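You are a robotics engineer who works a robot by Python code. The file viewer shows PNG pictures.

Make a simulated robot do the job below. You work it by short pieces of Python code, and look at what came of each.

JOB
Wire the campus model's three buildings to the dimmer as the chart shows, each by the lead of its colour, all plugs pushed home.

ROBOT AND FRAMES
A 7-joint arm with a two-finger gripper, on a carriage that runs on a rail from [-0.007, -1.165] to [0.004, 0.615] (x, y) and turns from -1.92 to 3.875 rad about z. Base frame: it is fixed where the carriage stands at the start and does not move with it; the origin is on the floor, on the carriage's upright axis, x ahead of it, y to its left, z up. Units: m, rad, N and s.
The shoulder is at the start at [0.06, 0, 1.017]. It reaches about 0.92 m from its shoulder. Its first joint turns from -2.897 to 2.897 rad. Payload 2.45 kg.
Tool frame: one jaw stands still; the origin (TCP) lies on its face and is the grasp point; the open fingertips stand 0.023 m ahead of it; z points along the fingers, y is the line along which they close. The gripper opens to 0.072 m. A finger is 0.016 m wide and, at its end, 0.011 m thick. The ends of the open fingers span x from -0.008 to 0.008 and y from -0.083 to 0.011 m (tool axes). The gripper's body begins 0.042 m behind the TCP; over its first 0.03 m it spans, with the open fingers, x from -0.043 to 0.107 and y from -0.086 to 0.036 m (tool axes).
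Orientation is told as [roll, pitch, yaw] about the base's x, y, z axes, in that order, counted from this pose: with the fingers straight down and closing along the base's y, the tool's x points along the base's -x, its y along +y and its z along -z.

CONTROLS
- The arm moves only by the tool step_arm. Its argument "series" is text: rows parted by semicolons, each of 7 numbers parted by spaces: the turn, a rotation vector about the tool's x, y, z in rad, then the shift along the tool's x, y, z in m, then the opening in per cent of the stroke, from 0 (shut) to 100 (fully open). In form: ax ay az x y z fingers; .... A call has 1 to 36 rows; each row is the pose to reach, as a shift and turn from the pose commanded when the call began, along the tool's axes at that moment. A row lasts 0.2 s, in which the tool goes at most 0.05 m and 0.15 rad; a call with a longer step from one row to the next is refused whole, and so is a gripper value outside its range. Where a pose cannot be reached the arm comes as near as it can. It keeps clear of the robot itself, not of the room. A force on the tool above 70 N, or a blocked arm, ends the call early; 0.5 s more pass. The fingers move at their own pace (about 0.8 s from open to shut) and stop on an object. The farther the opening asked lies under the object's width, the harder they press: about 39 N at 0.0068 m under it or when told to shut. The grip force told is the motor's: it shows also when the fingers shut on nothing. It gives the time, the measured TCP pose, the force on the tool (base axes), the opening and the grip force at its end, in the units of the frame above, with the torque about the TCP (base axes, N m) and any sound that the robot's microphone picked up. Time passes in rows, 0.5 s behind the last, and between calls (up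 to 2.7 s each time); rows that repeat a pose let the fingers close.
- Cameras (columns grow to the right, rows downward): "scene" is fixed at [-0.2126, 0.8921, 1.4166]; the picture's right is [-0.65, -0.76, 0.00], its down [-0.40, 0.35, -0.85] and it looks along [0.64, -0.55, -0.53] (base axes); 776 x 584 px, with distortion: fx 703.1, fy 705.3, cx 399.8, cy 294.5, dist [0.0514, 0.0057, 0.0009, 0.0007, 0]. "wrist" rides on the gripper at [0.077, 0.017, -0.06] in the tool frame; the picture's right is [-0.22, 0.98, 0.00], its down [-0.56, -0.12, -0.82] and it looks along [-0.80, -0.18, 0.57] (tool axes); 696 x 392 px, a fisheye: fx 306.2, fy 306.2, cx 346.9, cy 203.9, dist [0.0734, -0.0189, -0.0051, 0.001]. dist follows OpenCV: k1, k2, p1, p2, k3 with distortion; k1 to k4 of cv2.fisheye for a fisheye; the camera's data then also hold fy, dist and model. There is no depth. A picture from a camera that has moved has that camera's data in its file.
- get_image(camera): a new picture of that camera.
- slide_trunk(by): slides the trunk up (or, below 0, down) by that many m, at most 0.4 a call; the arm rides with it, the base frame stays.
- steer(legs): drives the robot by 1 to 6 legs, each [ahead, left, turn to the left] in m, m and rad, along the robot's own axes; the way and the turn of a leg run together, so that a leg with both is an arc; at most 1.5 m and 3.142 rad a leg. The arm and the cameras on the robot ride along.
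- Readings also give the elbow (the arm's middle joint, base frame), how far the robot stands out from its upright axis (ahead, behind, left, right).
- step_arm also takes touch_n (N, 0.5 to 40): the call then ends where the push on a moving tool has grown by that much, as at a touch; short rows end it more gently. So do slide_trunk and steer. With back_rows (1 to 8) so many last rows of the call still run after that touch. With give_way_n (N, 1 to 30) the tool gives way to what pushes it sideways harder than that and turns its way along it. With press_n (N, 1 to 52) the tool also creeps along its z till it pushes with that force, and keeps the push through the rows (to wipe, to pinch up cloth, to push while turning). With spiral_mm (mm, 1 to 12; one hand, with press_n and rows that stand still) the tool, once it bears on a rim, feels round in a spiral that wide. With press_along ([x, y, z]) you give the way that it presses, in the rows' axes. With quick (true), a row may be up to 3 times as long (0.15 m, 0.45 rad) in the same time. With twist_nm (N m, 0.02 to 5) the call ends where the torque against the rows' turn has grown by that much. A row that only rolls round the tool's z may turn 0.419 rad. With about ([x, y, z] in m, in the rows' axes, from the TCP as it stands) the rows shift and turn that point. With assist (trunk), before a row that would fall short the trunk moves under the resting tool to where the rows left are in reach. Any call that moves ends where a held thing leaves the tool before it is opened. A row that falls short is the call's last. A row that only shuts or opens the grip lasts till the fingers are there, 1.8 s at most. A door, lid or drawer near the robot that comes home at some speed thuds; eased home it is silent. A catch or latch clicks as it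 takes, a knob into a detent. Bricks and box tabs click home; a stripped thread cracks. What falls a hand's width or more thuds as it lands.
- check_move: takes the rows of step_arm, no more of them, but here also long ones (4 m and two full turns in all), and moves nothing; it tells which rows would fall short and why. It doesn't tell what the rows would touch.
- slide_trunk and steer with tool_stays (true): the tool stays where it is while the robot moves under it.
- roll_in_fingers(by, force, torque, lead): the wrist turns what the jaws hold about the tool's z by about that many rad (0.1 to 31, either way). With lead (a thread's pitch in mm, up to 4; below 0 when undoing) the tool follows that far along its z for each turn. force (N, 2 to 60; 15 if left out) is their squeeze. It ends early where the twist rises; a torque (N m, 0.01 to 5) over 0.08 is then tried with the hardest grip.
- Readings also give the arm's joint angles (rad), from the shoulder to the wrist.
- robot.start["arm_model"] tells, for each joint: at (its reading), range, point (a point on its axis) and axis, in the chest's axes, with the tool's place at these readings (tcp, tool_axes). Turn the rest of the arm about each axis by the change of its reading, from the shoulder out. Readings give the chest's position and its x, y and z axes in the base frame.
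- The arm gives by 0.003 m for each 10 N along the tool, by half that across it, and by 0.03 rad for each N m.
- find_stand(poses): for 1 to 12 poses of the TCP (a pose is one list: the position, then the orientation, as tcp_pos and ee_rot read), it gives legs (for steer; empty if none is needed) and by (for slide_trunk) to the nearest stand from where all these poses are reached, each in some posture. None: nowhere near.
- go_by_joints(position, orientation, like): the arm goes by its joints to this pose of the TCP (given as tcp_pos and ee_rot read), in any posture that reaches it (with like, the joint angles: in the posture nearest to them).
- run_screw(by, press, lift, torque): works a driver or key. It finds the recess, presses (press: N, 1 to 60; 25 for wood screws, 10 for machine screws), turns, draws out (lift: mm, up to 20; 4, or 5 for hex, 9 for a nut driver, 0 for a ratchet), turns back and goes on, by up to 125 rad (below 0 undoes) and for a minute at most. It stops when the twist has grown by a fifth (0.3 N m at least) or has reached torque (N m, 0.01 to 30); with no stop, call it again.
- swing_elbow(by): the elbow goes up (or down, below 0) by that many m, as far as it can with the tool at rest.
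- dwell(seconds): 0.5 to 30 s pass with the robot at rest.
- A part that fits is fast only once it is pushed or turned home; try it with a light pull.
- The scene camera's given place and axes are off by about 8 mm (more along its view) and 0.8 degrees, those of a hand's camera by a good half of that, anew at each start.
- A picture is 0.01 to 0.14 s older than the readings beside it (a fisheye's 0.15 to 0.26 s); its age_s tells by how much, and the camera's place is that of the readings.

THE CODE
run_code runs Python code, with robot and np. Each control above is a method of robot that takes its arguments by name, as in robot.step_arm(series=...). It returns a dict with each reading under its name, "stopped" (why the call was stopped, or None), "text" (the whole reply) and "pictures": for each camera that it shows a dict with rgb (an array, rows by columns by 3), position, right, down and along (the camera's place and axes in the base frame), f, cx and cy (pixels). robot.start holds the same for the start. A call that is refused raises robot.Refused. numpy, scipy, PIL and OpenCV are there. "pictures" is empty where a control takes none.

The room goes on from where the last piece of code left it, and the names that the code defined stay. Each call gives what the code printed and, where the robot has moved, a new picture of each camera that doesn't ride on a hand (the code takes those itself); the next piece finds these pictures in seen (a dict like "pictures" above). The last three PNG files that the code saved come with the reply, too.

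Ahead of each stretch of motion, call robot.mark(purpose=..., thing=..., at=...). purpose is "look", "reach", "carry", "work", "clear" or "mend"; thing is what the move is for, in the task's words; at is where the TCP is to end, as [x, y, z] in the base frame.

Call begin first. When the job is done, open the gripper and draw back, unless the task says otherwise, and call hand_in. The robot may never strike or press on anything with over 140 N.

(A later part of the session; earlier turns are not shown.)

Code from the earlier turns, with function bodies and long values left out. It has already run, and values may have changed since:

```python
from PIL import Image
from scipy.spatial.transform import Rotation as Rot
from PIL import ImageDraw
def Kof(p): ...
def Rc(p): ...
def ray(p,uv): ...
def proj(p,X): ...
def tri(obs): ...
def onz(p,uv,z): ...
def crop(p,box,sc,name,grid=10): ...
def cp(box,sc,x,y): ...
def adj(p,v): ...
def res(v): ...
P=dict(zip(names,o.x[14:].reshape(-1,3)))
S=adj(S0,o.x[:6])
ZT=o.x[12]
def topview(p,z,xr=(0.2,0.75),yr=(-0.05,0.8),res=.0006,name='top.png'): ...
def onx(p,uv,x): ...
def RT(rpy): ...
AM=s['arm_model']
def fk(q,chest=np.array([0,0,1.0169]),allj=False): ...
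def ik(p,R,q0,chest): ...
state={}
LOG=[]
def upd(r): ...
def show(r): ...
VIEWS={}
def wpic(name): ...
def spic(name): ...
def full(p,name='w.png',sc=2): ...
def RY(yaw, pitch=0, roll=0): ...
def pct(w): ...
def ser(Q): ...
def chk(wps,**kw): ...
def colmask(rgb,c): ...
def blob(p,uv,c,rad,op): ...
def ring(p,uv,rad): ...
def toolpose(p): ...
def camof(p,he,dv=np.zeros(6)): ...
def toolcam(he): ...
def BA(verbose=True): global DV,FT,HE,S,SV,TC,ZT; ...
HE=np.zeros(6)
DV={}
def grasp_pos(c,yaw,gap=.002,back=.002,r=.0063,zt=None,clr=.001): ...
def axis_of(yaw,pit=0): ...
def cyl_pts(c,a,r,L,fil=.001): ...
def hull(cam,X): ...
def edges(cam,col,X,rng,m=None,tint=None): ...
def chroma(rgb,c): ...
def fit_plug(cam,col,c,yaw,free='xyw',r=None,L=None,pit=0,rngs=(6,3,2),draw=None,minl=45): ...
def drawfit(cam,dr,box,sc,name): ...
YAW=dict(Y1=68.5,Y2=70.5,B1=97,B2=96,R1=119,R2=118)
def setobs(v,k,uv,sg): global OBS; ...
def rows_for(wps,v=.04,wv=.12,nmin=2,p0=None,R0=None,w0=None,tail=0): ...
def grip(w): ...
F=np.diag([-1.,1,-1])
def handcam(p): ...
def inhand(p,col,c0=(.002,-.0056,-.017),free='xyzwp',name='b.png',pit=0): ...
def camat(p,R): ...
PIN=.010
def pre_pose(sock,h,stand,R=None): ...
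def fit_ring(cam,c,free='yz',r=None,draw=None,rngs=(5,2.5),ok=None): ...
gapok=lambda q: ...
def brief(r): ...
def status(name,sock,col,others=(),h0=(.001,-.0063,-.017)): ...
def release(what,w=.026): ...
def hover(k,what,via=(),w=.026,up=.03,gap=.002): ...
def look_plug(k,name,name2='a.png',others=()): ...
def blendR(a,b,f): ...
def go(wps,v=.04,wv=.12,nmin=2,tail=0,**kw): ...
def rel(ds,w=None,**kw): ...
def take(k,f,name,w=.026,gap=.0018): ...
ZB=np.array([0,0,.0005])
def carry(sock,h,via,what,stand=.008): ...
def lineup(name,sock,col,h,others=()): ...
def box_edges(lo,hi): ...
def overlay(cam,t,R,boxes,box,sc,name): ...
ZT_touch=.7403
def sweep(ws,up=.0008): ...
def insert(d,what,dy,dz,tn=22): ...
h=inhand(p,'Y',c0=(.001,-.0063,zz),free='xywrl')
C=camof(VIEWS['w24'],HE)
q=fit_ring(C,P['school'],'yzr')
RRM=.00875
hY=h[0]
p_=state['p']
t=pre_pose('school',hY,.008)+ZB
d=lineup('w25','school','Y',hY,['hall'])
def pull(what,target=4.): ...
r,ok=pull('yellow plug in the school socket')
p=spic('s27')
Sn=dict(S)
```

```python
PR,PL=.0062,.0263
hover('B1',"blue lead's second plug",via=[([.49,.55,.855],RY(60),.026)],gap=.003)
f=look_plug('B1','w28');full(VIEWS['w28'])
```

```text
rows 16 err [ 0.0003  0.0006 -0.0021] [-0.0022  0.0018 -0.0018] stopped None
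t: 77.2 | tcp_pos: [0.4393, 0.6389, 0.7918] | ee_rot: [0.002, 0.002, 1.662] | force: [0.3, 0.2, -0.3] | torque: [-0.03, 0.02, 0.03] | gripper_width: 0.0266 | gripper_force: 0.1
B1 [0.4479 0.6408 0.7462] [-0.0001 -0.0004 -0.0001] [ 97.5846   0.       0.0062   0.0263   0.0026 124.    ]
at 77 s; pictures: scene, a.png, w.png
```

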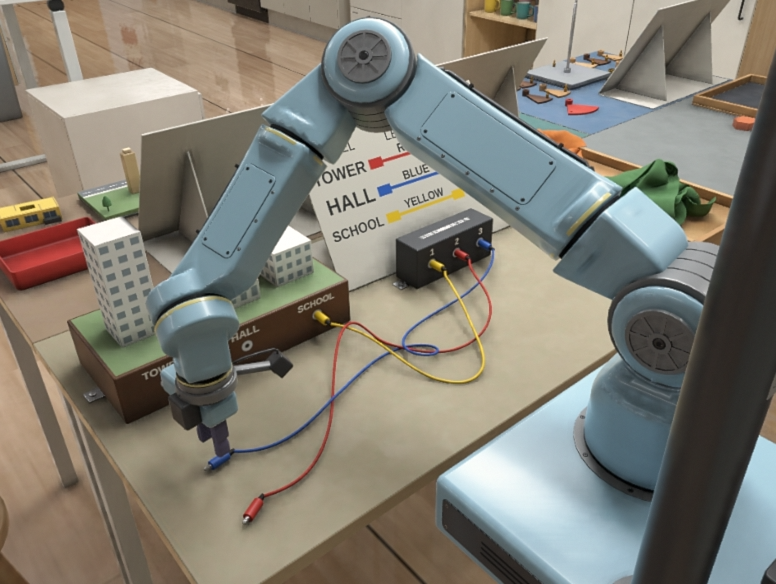

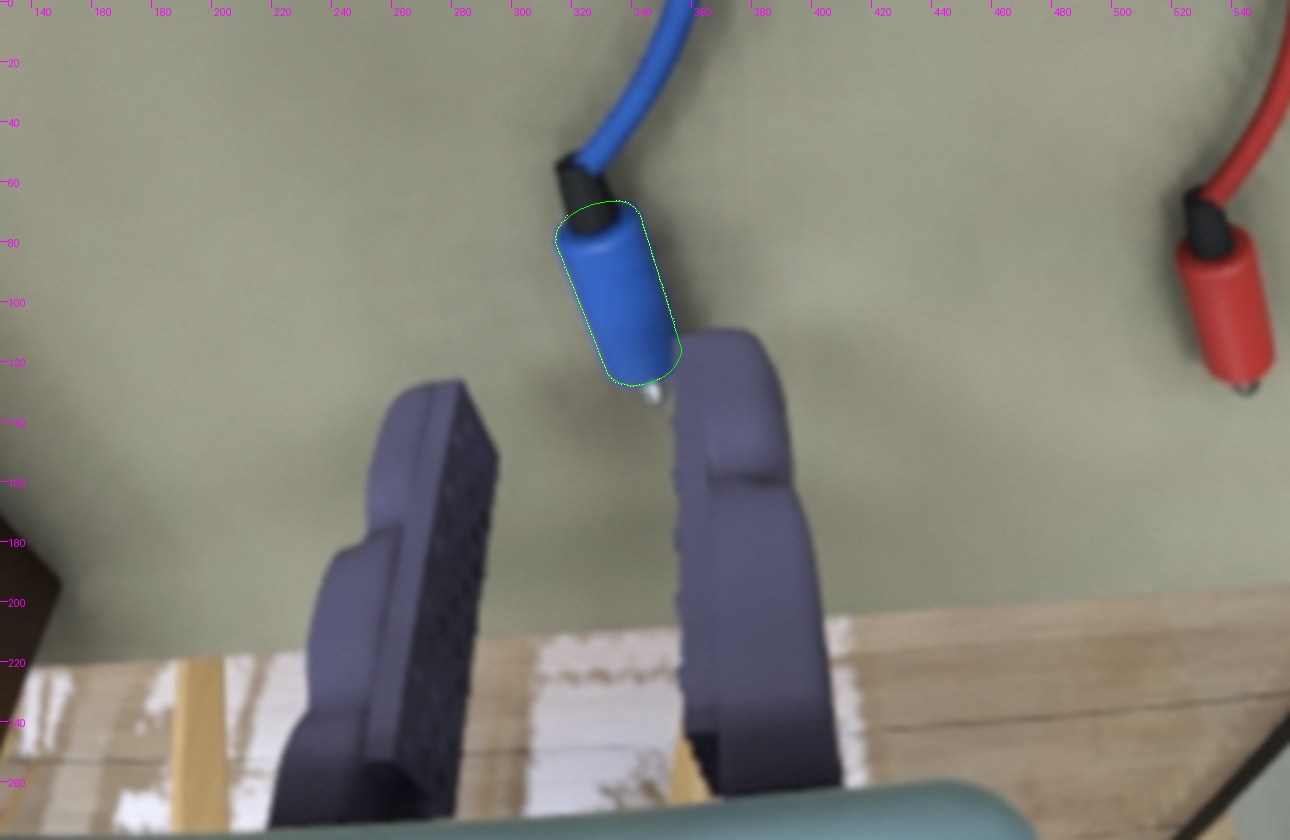

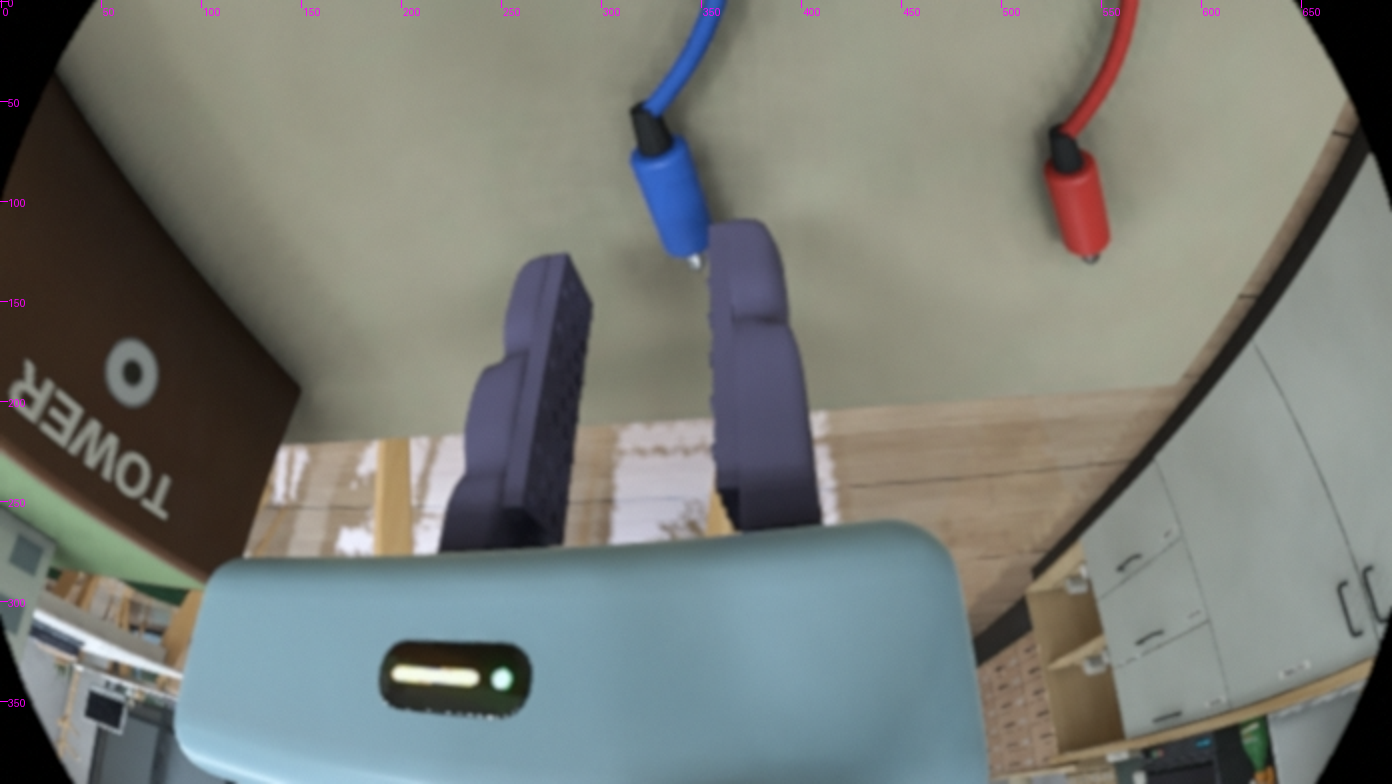

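```python
def take(k,f,name,w=.026,gap=.0022):
    g=grasp_pos(f[0],f[1],gap=gap,back=.0025,r=PR,zt=ZT_touch,clr=.001)
    r=go([(g,RY(f[1]),w)],v=.012,touch_n=4);brief(r)
    if state['p'][2]>.766: return None
    r=sweep((0,0),up=.0008) if r['stopped'] else grip(0);brief(r)
    p=wpic(name);C=camof(p,HE);zz=ZT_touch+.0061-C['t'][2];print('plug z in hand by table',zz)
    return inhand(p,k[0],c0=(.001,-.0063,zz),free='xywrl')
h=take('B1',f,'w29')
```

```text
rows 4 err [-0.0004  0.0007  0.0006] [-0.0022  0.0017 -0.0042] stopped None
t: 78.8 | tcp_pos: [0.4395, 0.6379, 0.7649] | ee_rot: [0.002, 0.002, 1.699] | force: [-0.4, 0.7, -0.3] | torque: [-0.04, 0.02, 0.01] | gripper_width: 0.0266 | gripper_force: 0.1
t: 79.5 | tcp_pos: [0.4395, 0.638, 0.7648] | ee_rot: [0.002, 0.002, 1.699] | force: [0.6, 0.4, 0.8] | mean force: [-0.1, -0.01, -0.02] | torque: [-0.03, 0.0, -0.02] | gripper_width: 0.0116 | gripper_force: 39.3
plug z in hand by table -0.01811597007990362
inhand xywrl [ 0.0014 -0.006  -0.0181] [-0.013   0.      0.0061  0.0267  0.0238 50.    ]
at 80 s; pictures: scene, b.png
```

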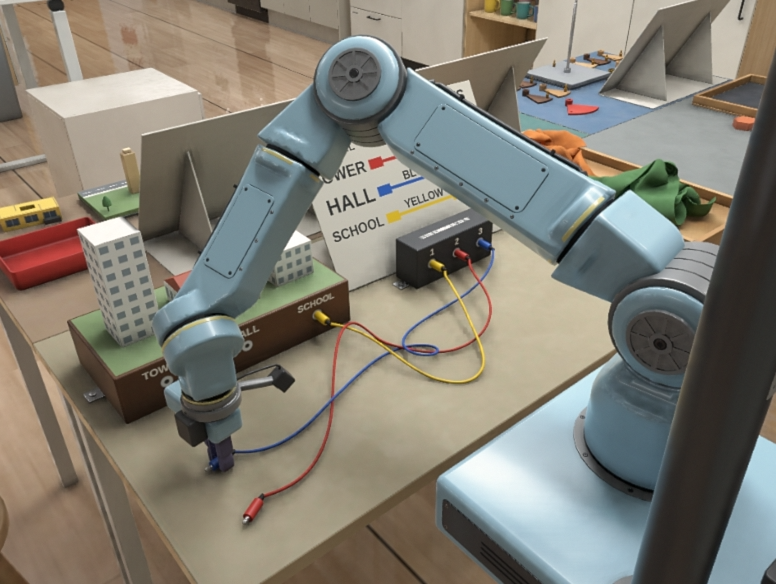

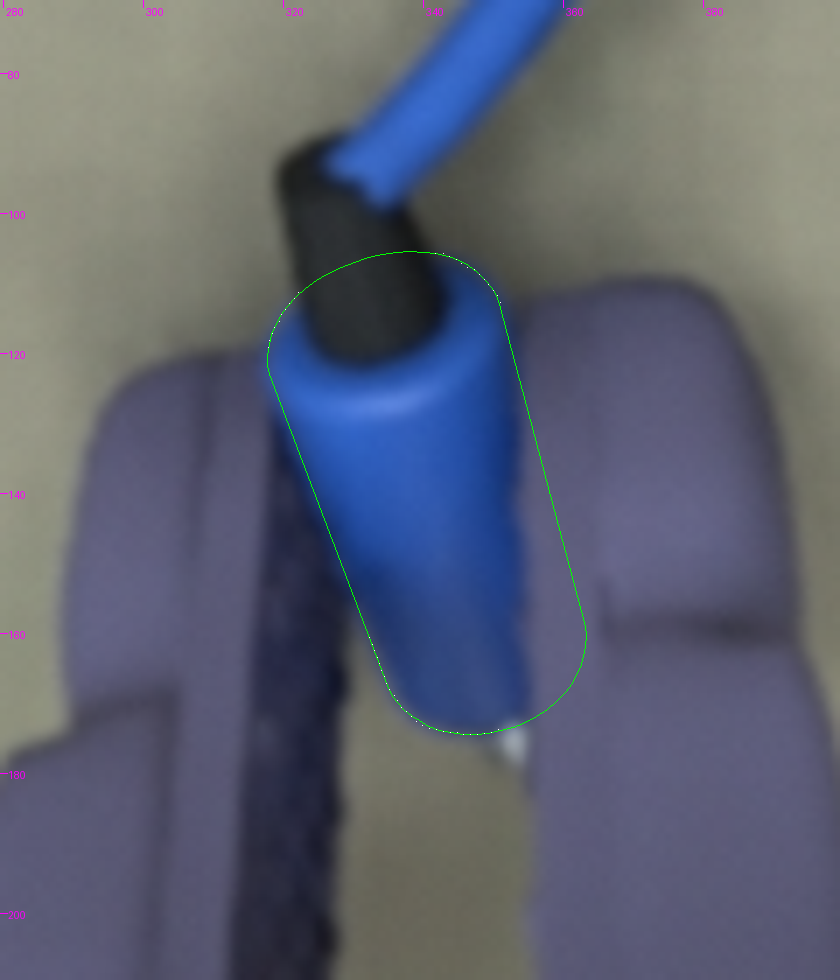

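```python
hB=h[0];p_=state['p']
def carry(sock,h,via,what,stand=.008):
    t=pre_pose(sock,h,stand)+ZB+[0,0,.0005]
    robot.mark(purpose='carry',thing=what,at=t.tolist())
    r=go(list(via)+[(t+[-.022,0,.004],RY(1),0),(t,RY(-.3),0)],v=.034,tail=1);brief(r);return r
carry('hall',hB,[(p_+[.002,-.004,.03],RY(90),0),([.485,.56,.815],RY(35),0)],'blue plug to the hall socket')
d=lineup('w30','hall','B',hB,['tower']);full(VIEWS['w30'])
```

```text
rows 18 err [ 0.001  -0.0021 -0.0001] [ 0.002  -0.      0.0032] stopped None
t: 83.3 | tcp_pos: [0.5617, 0.516, 0.8002] | ee_rot: [0.002, 0.0, -0.002] | force: [0.6, 0.1, 0.3] | torque: [-0.01, -0.04, 0.03] | gripper_width: 0.0116 | gripper_force: 39.1
tower [ 0.     -0.0034  0.0011] (np.float64(0.00875), np.float64(0.144133261843217), 90)
hall [ 0.     -0.001   0.0012] (np.float64(0.00875), np.float64(0.07575570204435061), 29)
inhand [ 0.0017 -0.006  -0.0181] [-0.158   0.      0.0063  0.0265  0.2003 56.    ]
socket - tip [0.0061 0.0002 0.0005]
at 83 s; pictures: scene, a.png, w.png
```

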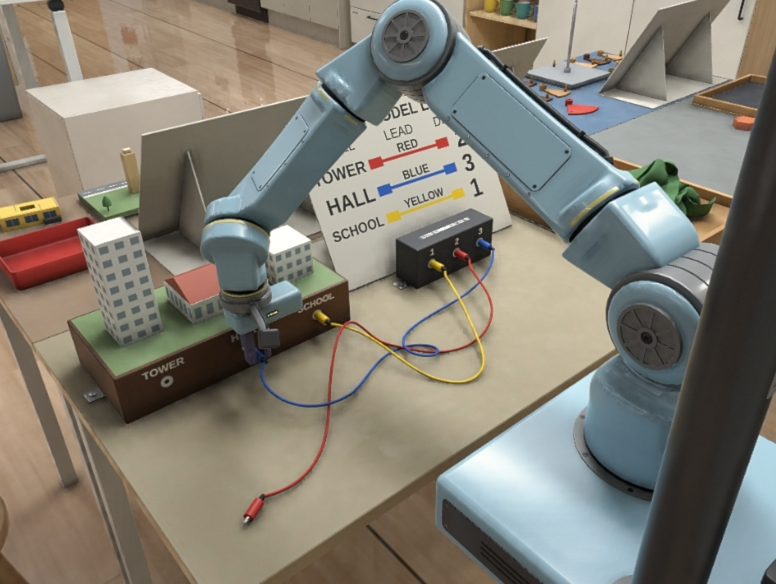

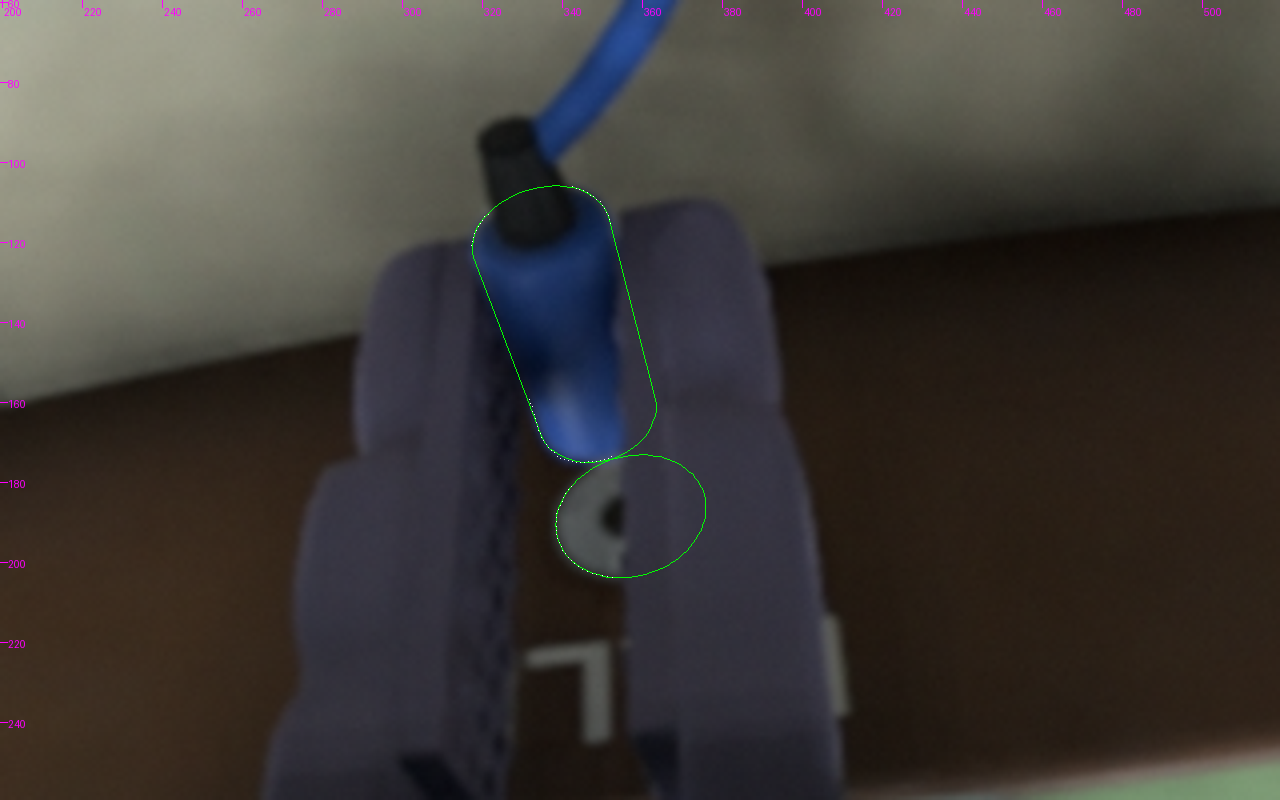

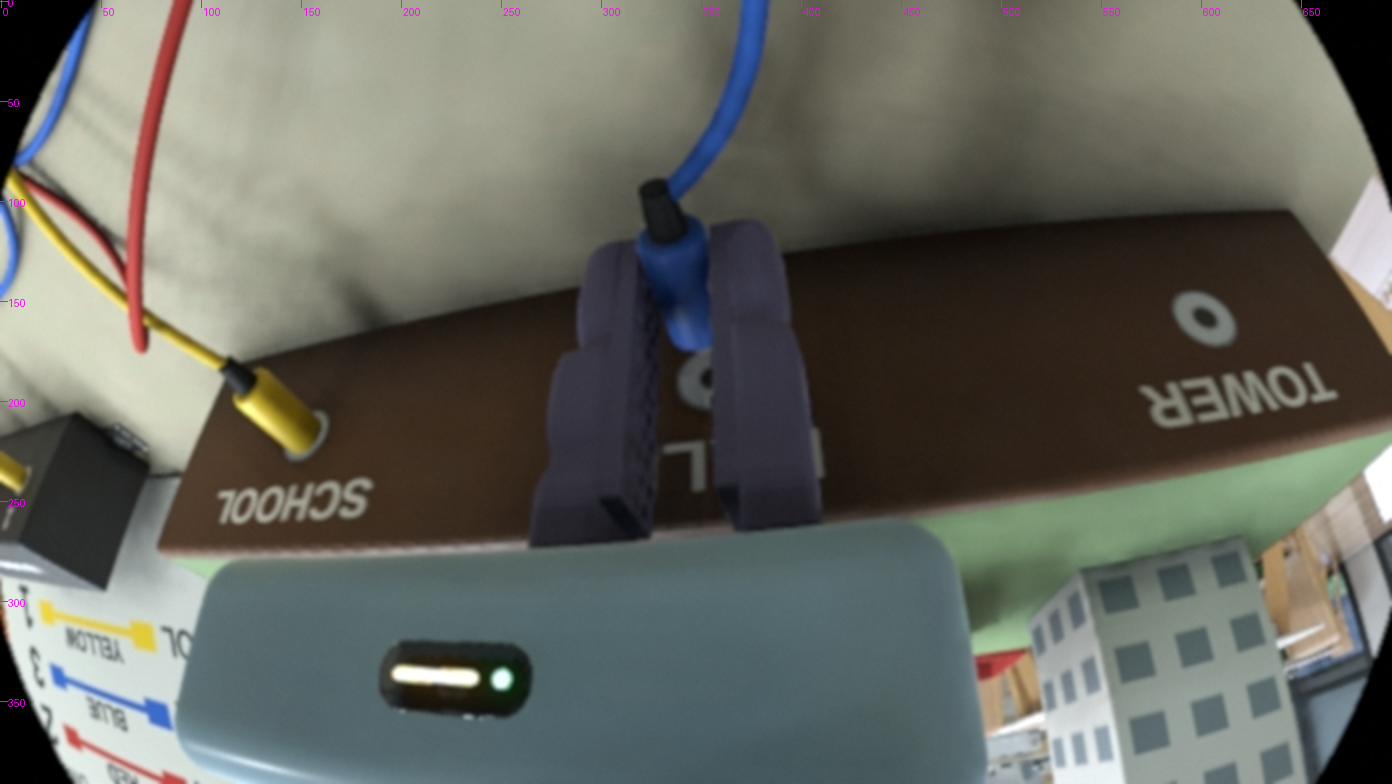

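```python
for v,ks in (('w25',('hall','school')),('w30',('tower','hall'))):
    C=camof(VIEWS[v],HE)
    for i,k in enumerate(ks):
        q=fit_ring(C,P[k]+([0,-.001,.001] if v=='w30' else 0),'yz',ok=gapok if i else None,rngs=(8,4,2.5) if not i else (4,2.5));setobs(v,k,proj(C,q[0]),.5 if i else .3)
BA(False)
for v,k,hh in(('w25','school',hY),('w30','hall',hB)):
    C=camof(VIEWS[v],HE,DV[v]);d=P[k]-(C['t']+C['R']@F@(hh+[PL/2+PIN,0,0]));print(v,DV[v],d)
```

```text
cost 38.760916518605946 HE [ 0.0009 -0.0042 -0.0067 -0.0006 -0.007  -0.0028] sd [0.0004 0.0003 0.0007 0.0011 0.0014 0.0013] SV [ 0.0179 -0.0109 -0.01    0.012   0.0025  0.0034] ZT 0.7404538317688639 0.0008032265300470787 FT [-0.0003 -0.0012  0.0001]
B1 [0.4481 0.6408 0.7469] [0.0004 0.0005 0.0008]
B2 [0.4089 0.6368 0.7469] [0.0004 0.0005 0.0008]
R1 [0.3512 0.6479 0.7468] [0.0004 0.0004 0.0008]
R2 [0.3167 0.6282 0.7469] [0.0004 0.0004 0.0008]
Y1 [0.5725 0.5853 0.7468] [0.0009 0.0005 0.001 ]
Y2 [0.5365 0.5984 0.7463] [0.0006 0.0005 0.0009]
d1 [0.5906 0.1412 0.7816] [0.0007 0.0005 0.0009]
d2 [0.5903 0.081  0.7816] [0.0007 0.0004 0.0009]
d3 [0.59   0.0208 0.7816] [0.0008 0.0005 0.0009]
hall [0.5933 0.5115 0.7817] [0.0006 0.0004 0.0008]
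school [0.5922 0.3867 0.7817] [0.0007 0.0004 0.0008]
tower [0.5945 0.6363 0.7817] [0.0007 0.0006 0.0008]
w25 [ 0.0003 -0.0001 -0.0001  0.0002 -0.     -0.0007] [ 0.0067 -0.0006  0.0005]
w30 [-0.0012  0.0008  0.0001  0.001   0.0001  0.0009] [ 0.0076 -0.0002 -0.0003]
at 83 s; pictures: none, as the robot has not moved
```

```python
r=insert(np.array([.0088,0,0]),'push blue plug home in the hall socket',-.0002,.0001)
ok=False
if 'snap' in r['text']:
    r,ok=pull('blue plug in the hall socket');print(ok)
p=wpic('w31');crop(p,(200,60,480,240),5,'a.png',20)
```

```text
t: 85.7 | tcp_pos: [0.5797, 0.5167, 0.8003] | ee_rot: [-0.003, 0.011, -0.004] | force: [-20.1, -3.6, 1.7] | torque: [-0.08, 0.23, -0.15] | gripper_width: 0.0116 | gripper_force: 39.3 | heard: snap
went [0.018  0.0007 0.0001]
t: 86.5 | tcp_pos: [0.5793, 0.5164, 0.8] | ee_rot: [0.004, -0.006, -0.003] | force: [7.4, 1.9, -3.2] | torque: [0.04, -0.07, 0.05] | gripper_width: 0.0116 | gripper_force: 38.8
moved -0.00039999999999995595
True
at 87 s; pictures: scene, a.png
```

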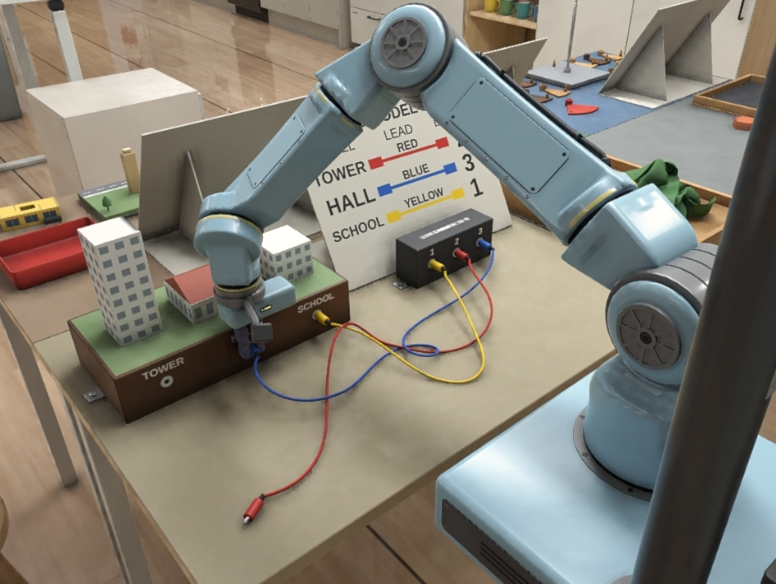

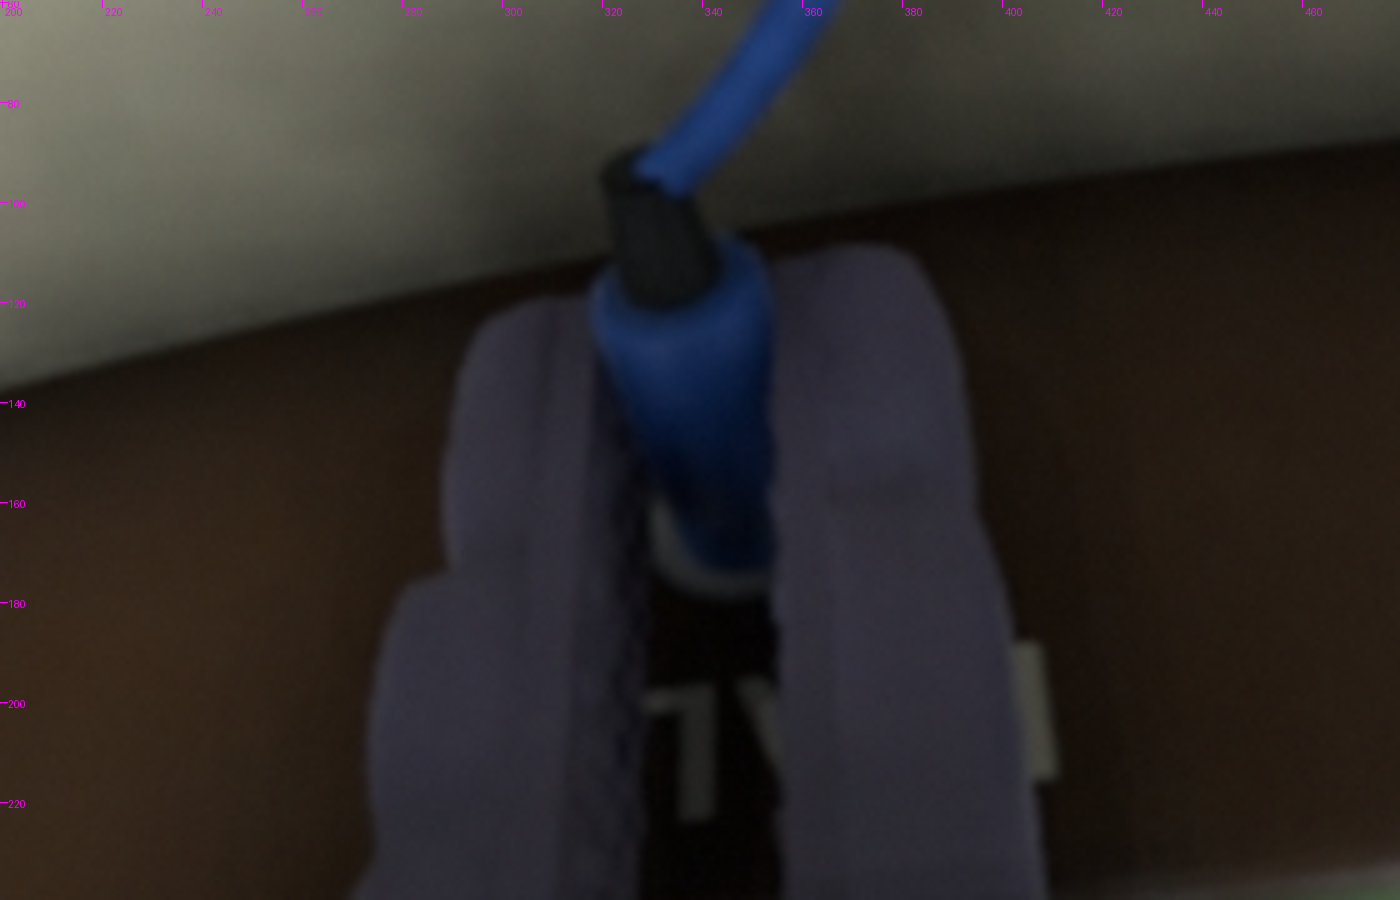

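```python
release('blue plug in the hall socket')
p=wpic('w32');crop(p,(100,0,510,200),3,'b.png',20)
p=spic('s32');Sn=dict(S);Sn['rgb']=p['rgb']
q=fit_plug(Sn,'R',P['R1'],YAW['R1'],'xyw',rngs=(5,3,2));print(q[0]-P['R1'],q[1:])
if np.linalg.norm(q[0]-P['R1'])<.004:
    hover('R1',"red lead's second plug",via=[([.43,.60,.86],RY(75),.026)],gap=.003)
    f=look_plug('R1','w33')
```

```text
t: 88.5 | tcp_pos: [0.5628, 0.5215, 0.855] | ee_rot: [-0.004, -0.001, 0.0] | force: [-0.3, 1.2, 0.5] | torque: [-0.01, 0.03, 0.02] | gripper_width: 0.0254 | gripper_force: 0.0
[-0.0007  0.0005  0.    ] (np.float64(120.0966465456564), np.float64(0.0), np.float64(0.0062), np.float64(0.0263), np.float64(0.20010800057616507), 59)
rows 20 err [ 0.0015 -0.0005  0.0002] [-0.004  -0.0011 -0.0039] stopped None
t: 92.6 | tcp_pos: [0.3457, 0.6411, 0.7947] | ee_rot: [0.001, 0.004, 2.083] | force: [-1.3, -0.6, -0.2] | torque: [0.01, 0.0, -0.01] | gripper_width: 0.0254 | gripper_force: 0.0
R1 [0.3493 0.6477 0.7468] [-0.002  -0.0002 -0.    ] [119.8328   0.       0.0062   0.0263   0.0021 116.    ]
at 93 s; pictures: scene, b.png, a.png
```

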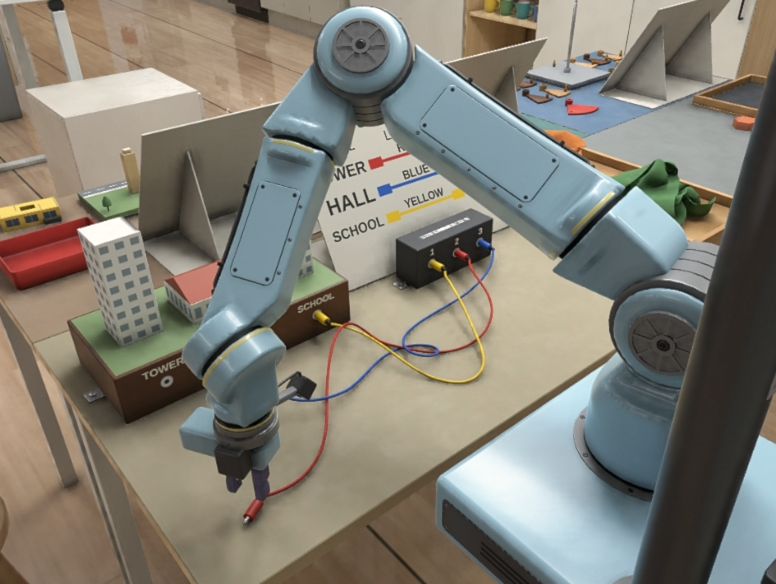

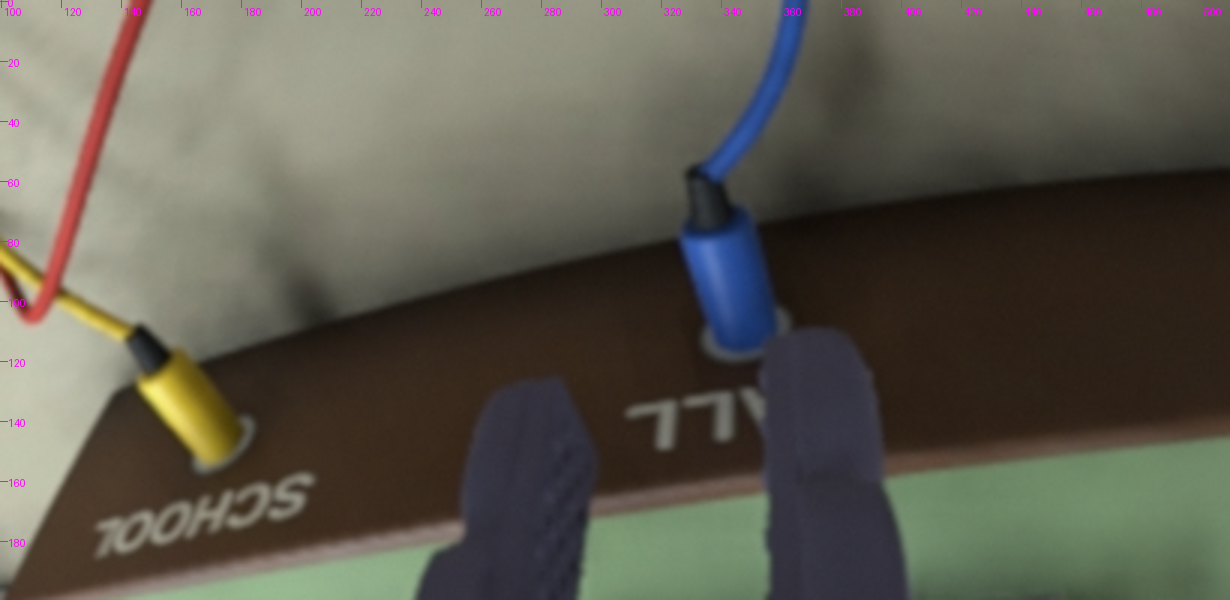

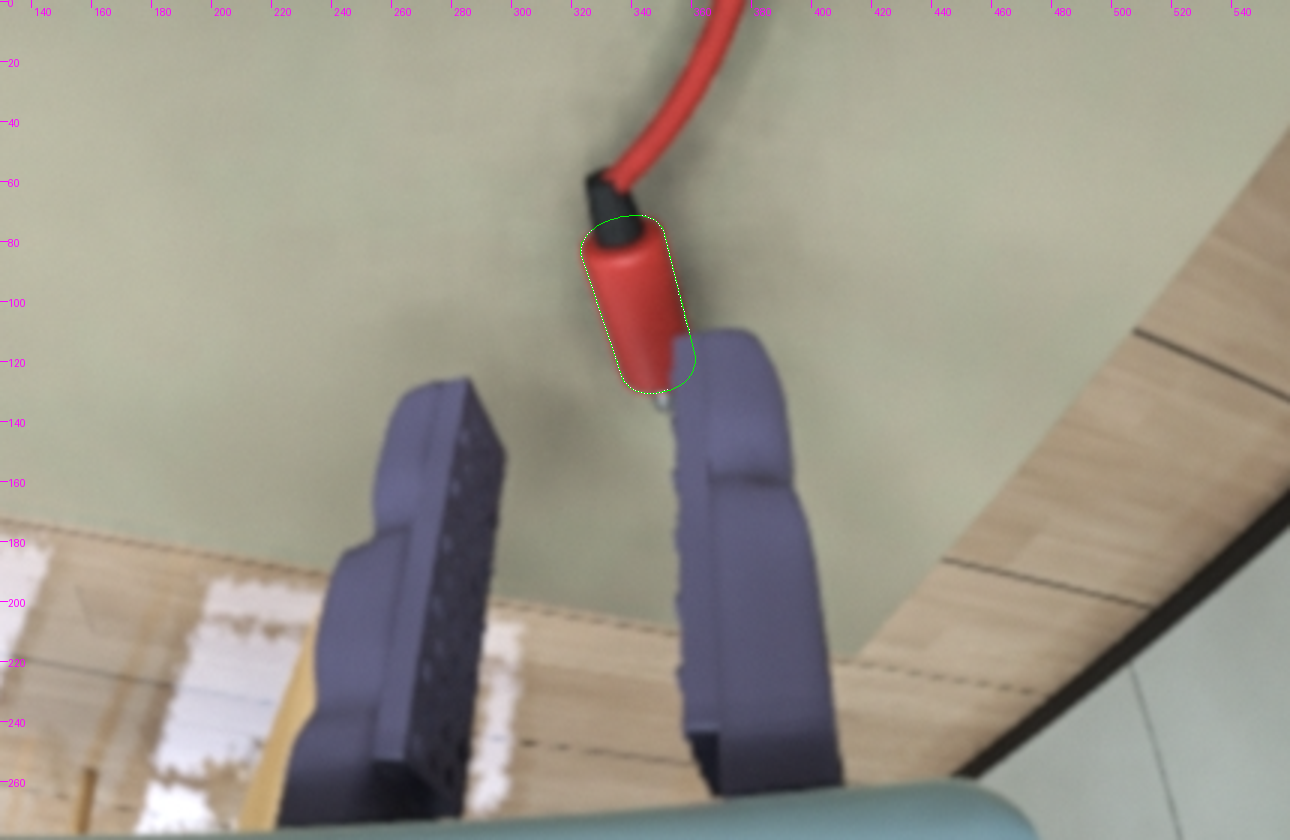

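```python
C=camof(VIEWS['w30'],HE,DV['w30']);b=(60,200)
print(tri([(S,cp(b,5,312,733)),(C,(621.5,268.3))]),tri([(S,cp(b,5,515,655)),(C,(542,285))]))
xt=onz(S,cp(b,5,312,733),.8204)[0];print(xt,onx(S,cp(b,5,175,232),xt))
import re
def joints_at(tt):
    for t_ in LOG:
        if t_.startswith('t: %.1f'%tt): return np.array(eval(re.search(r'joint angles: (\[.*\])',t_).group(1)))
ch=np.array([.0012,.3021,1.0166])
def j6(q):
    R=np.eye(3)
    for i in range(5):
        a=np.array(AM['axis'][i]);R=R@Rot.from_rotvec(a/np.linalg.norm(a)*(q[i]-AM['at'][i])).as_matrix()
    return fk(q,ch,True)[2][5],R@np.array(AM['axis'][5])
for nm,tt in(('s3',7.0),('s6',16.1),('s19',52.9),('s32',88.5),('s2',4.6)):
    c,a=j6(joints_at(tt));print(nm,c,a,proj(S,c))
ims=[]
for nm,tt in(('s2',4.6),('s19',52.9),('s32',88.5),('s6',16.1)):
    c,a=j6(joints_at(tt));u=proj(S,c);dist=(c-S['position'])@S['along'];hw=int(.1*703/dist);box=(int(u[0])-hw,int(u[1])-hw,int(u[0])+hw,int(u[1])+hw)
    im=Image.fromarray(VIEWS[nm]['rgb']).crop(box).resize((400,400),Image.BICUBIC);d=ImageDraw.Draw(im)
    for rr in(.05,.06,.07): d.ellipse([200-rr*2000,200-rr*2000,200+rr*2000,200+rr*2000],outline=(255,0,255))
    ims.append(np.array(im))
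Image.fromarray(np.concatenate(ims,1)).save('c.png')
```

```text
(array([0.6545, 0.6653, 0.8215]), [array([0. , 0.2]), array([-0.1,  0.4])]) (array([0.6536, 0.6071, 0.8211]), [array([-0.,  0.]), array([-0.,  0.])])
0.6565704435781585 [0.6566 0.6644 0.9775]
s3 [0.4024 0.6341 0.9785] [-0.8606  0.0625 -0.5055] [213.9251 323.0563]
s6 [0.5589 0.0267 0.9796] [ 0.1662  0.8504 -0.4991] [496.7908 144.4615]
s19 [0.3588 0.0395 0.989 ] [-0.1305  0.8565 -0.4994] [592.0649 176.8871]
s32 [0.5635 0.5202 1.0355] [-0.6077  0.6144 -0.5032] [227.323  195.5052]
s2 [0.3208 0.6345 1.0516] [-0.8682  0.003  -0.4962] [244.111  296.5903]
at 93 s; pictures: c.png
```

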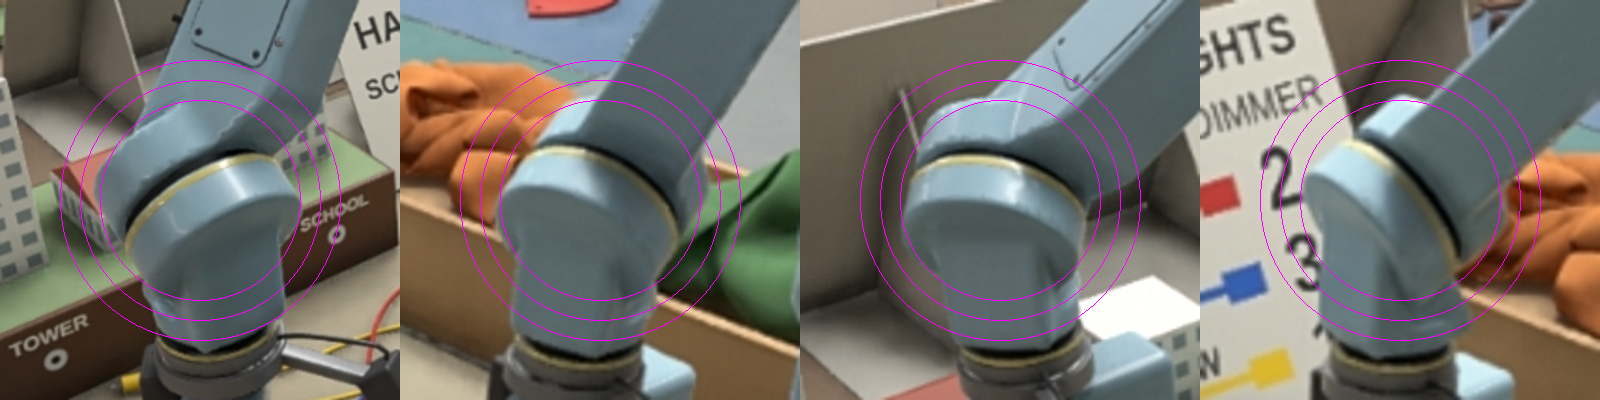

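```python
h=take('R1',f,'w34',gap=.003)
```

```text
rows 4 err [ 0.0008  0.0006 -0.0013] [ 0.0001 -0.0022 -0.0045] stopped None
t: 94.3 | tcp_pos: [0.3433, 0.6415, 0.763] | ee_rot: [-0.002, 0.001, 2.087] | force: [0.6, 1.5, -0.1] | torque: [0.01, -0.02, -0.03] | gripper_width: 0.0254 | gripper_force: 0.0
t: 95.0 | tcp_pos: [0.3433, 0.6415, 0.763] | ee_rot: [-0.004, 0.001, 2.096] | force: [0.4, -0.4, -0.4] | mean force: [-0.27, 0.31, 0.15] | torque: [0.01, 0.03, 0.02] | gripper_width: 0.0119 | gripper_force: 38.8
plug z in hand by table -0.01728871757254713
inhand xywrl [ 0.0021 -0.0062 -0.0173] [-0.6639  0.      0.0062  0.027   0.0229 53.    ]
at 95 s; pictures: scene, b.png
```

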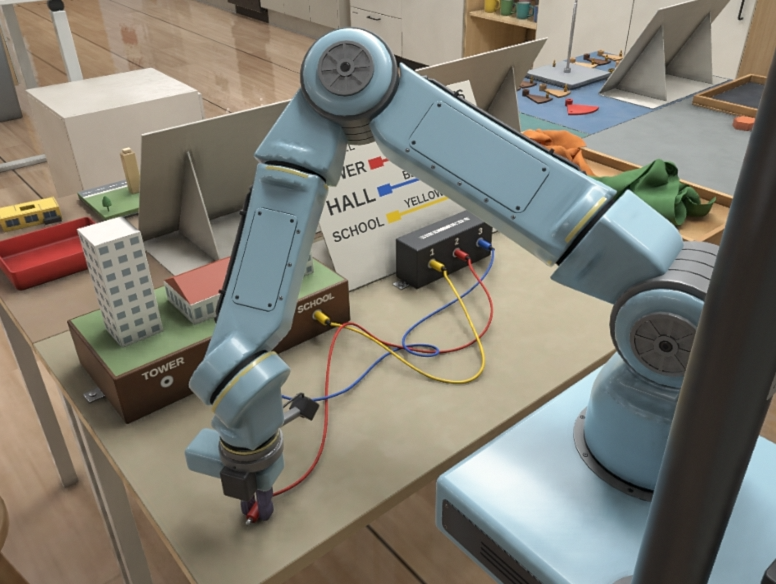

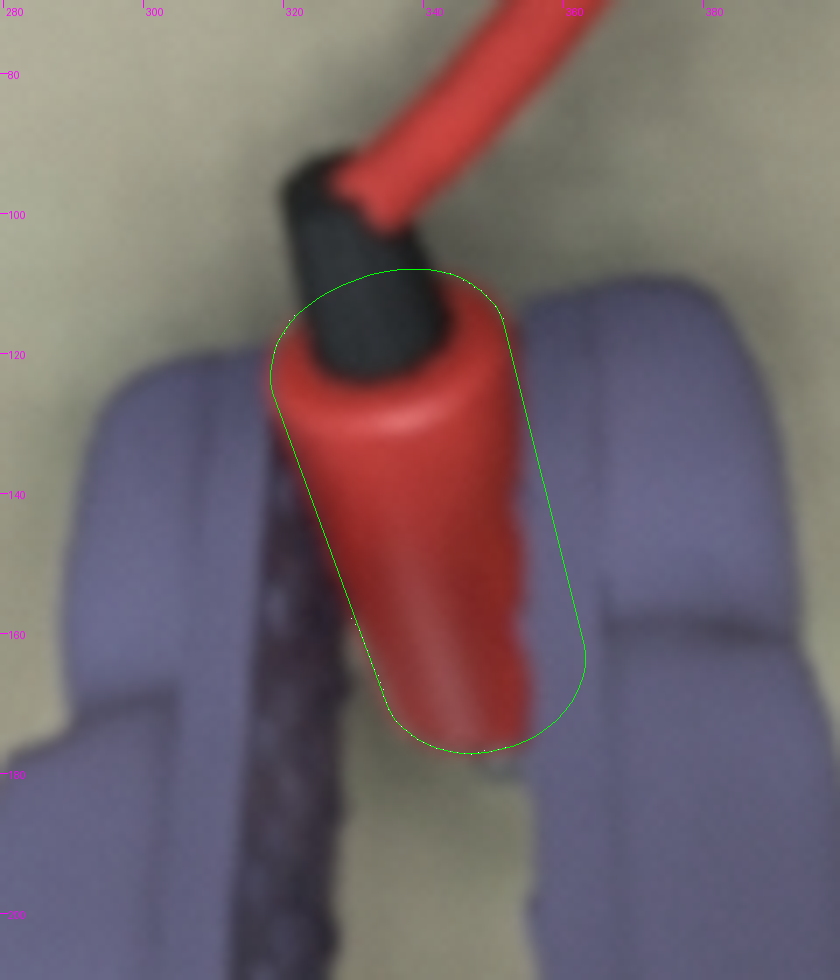

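```python
hR=h[0];p_=state['p'];ZB=np.zeros(3)
carry('tower',hR,[(p_+[.004,-.003,.03],RY(112),0),([.45,.628,.815],RY(40),0)],'red plug to the tower socket')
d=lineup('w35','tower','R',hR,[]);full(VIEWS['w35'])
```

```text
rows 22 err [-0.0008 -0.0006  0.0005] [-0.     -0.002   0.0002] stopped None
t: 99.7 | tcp_pos: [0.5604, 0.6419, 0.8] | ee_rot: [0.0, -0.002, -0.005] | force: [-0.2, -0.3, -0.5] | torque: [0.01, -0.01, -0.03] | gripper_width: 0.0119 | gripper_force: 38.6
tower [ 0.     -0.001  -0.0001] (np.float64(0.00875), np.float64(0.17796958947115557), 32)
inhand [ 0.0023 -0.0062 -0.0173] [-0.1903  0.      0.0063  0.0268  0.2434 89.    ]
socket - tip [ 0.0082 -0.0009 -0.0013]
at 100 s; pictures: scene, a.png, w.png
```

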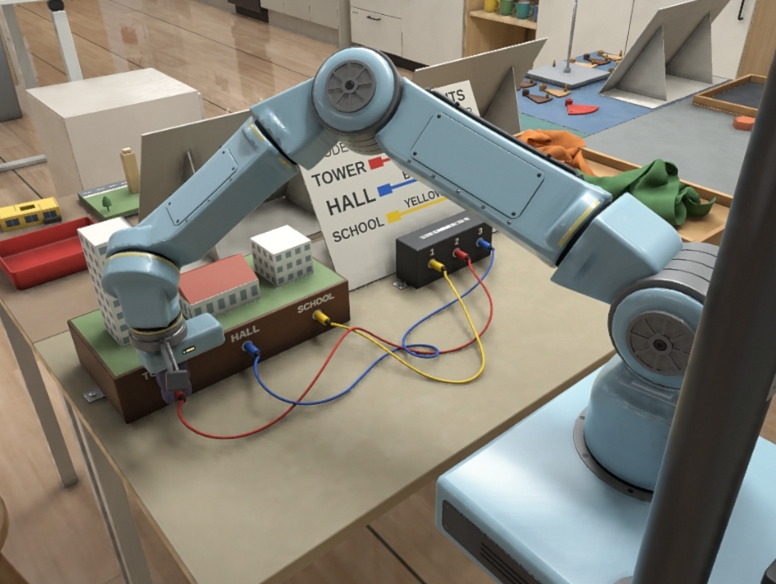

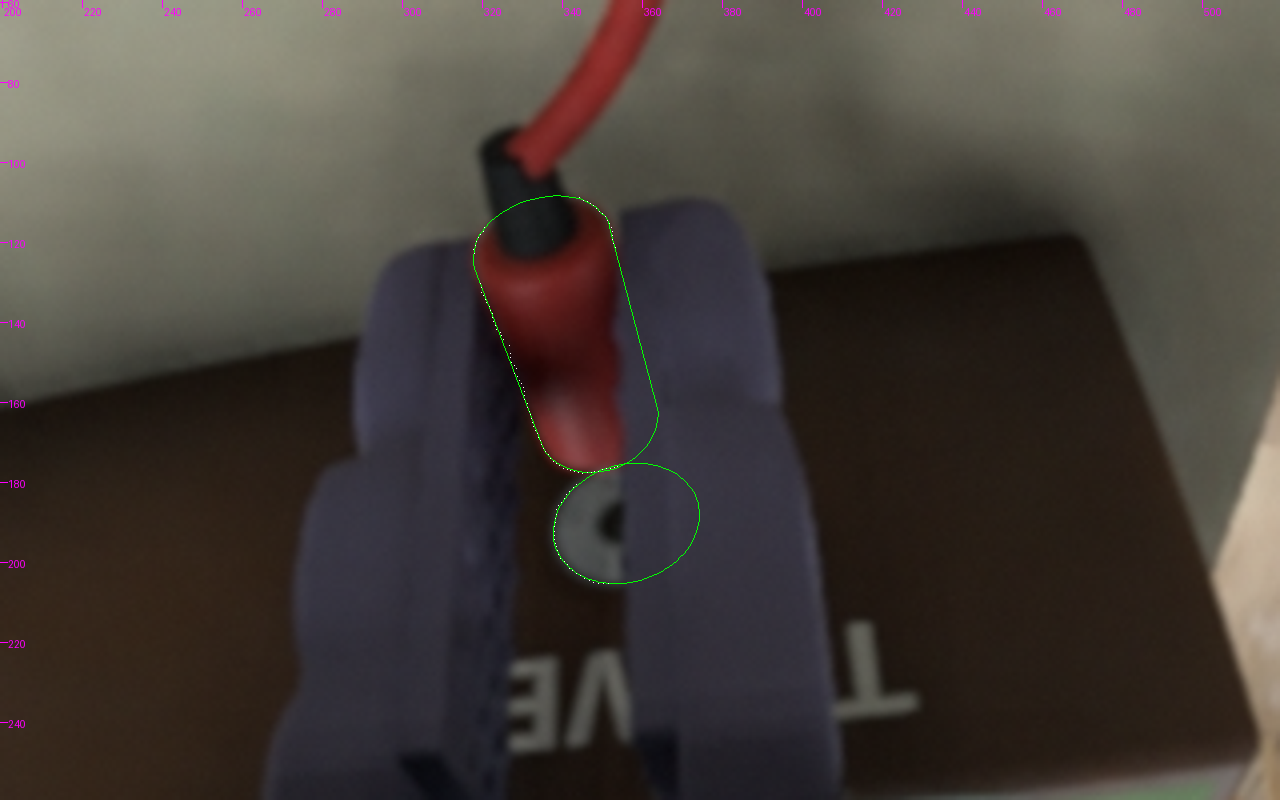

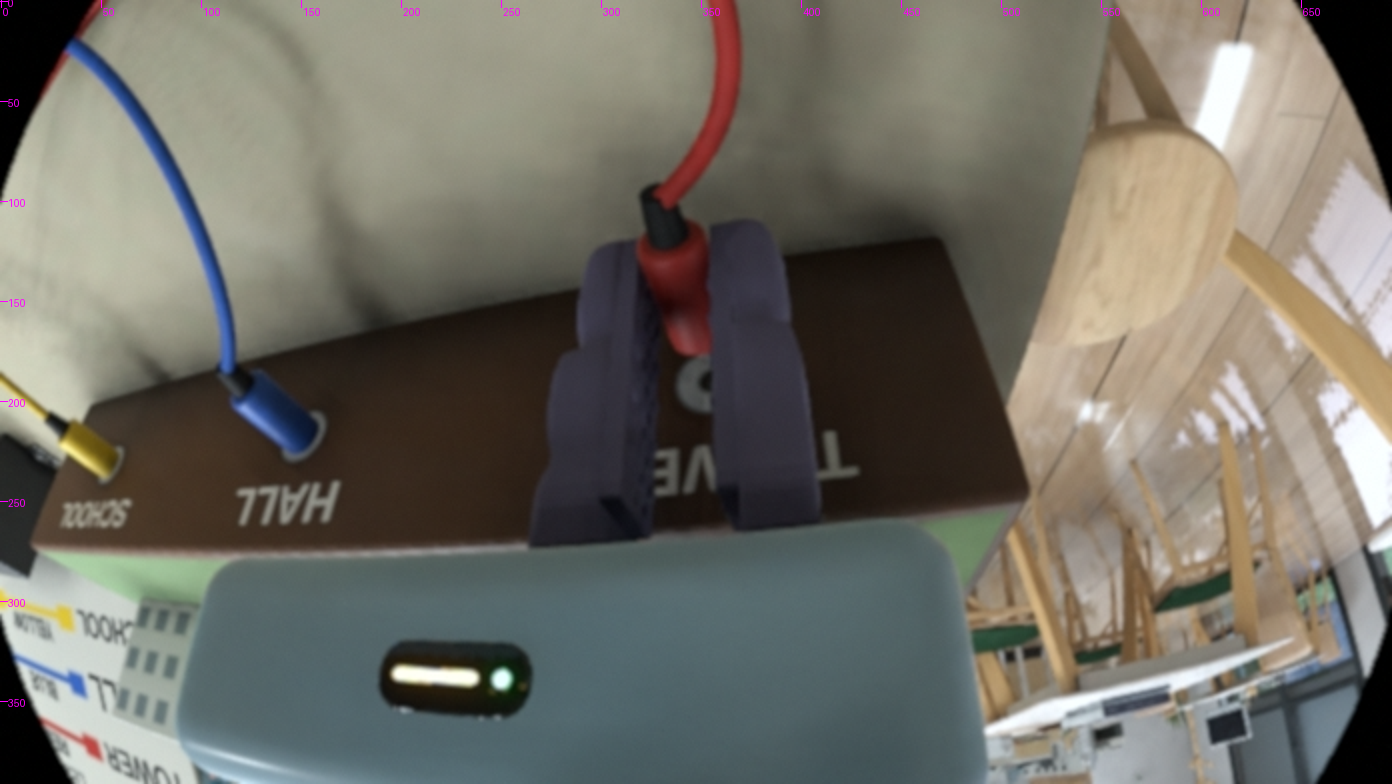

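```python
r=insert(np.array([.0077,0,0]),'push red plug home in the tower socket',-.0007,-.0008)
ok=False
if 'snap' in r['text']:
    r,ok=pull('red plug in the tower socket',target=3.);print(ok)
p=wpic('w36');crop(p,(200,60,480,240),5,'a.png',20)
```

```text
t: 101.8 | tcp_pos: [0.5801, 0.6428, 0.7998] | ee_rot: [-0.001, 0.007, -0.008] | force: [-10.2, -0.2, -0.4] | torque: [0.0, 0.16, -0.09] | gripper_width: 0.0119 | gripper_force: 39.3 | heard: snap
went [ 0.0197  0.0009 -0.0002]
t: 102.4 | tcp_pos: [0.58, 0.6426, 0.7997] | ee_rot: [0.002, 0.001, -0.004] | force: [2.3, 2.8, -2.8] | torque: [0.02, 0.03, 0.04] | gripper_width: 0.0119 | gripper_force: 38.5
moved -9.999999999998899e-05
True
at 102 s; pictures: scene, a.png
```

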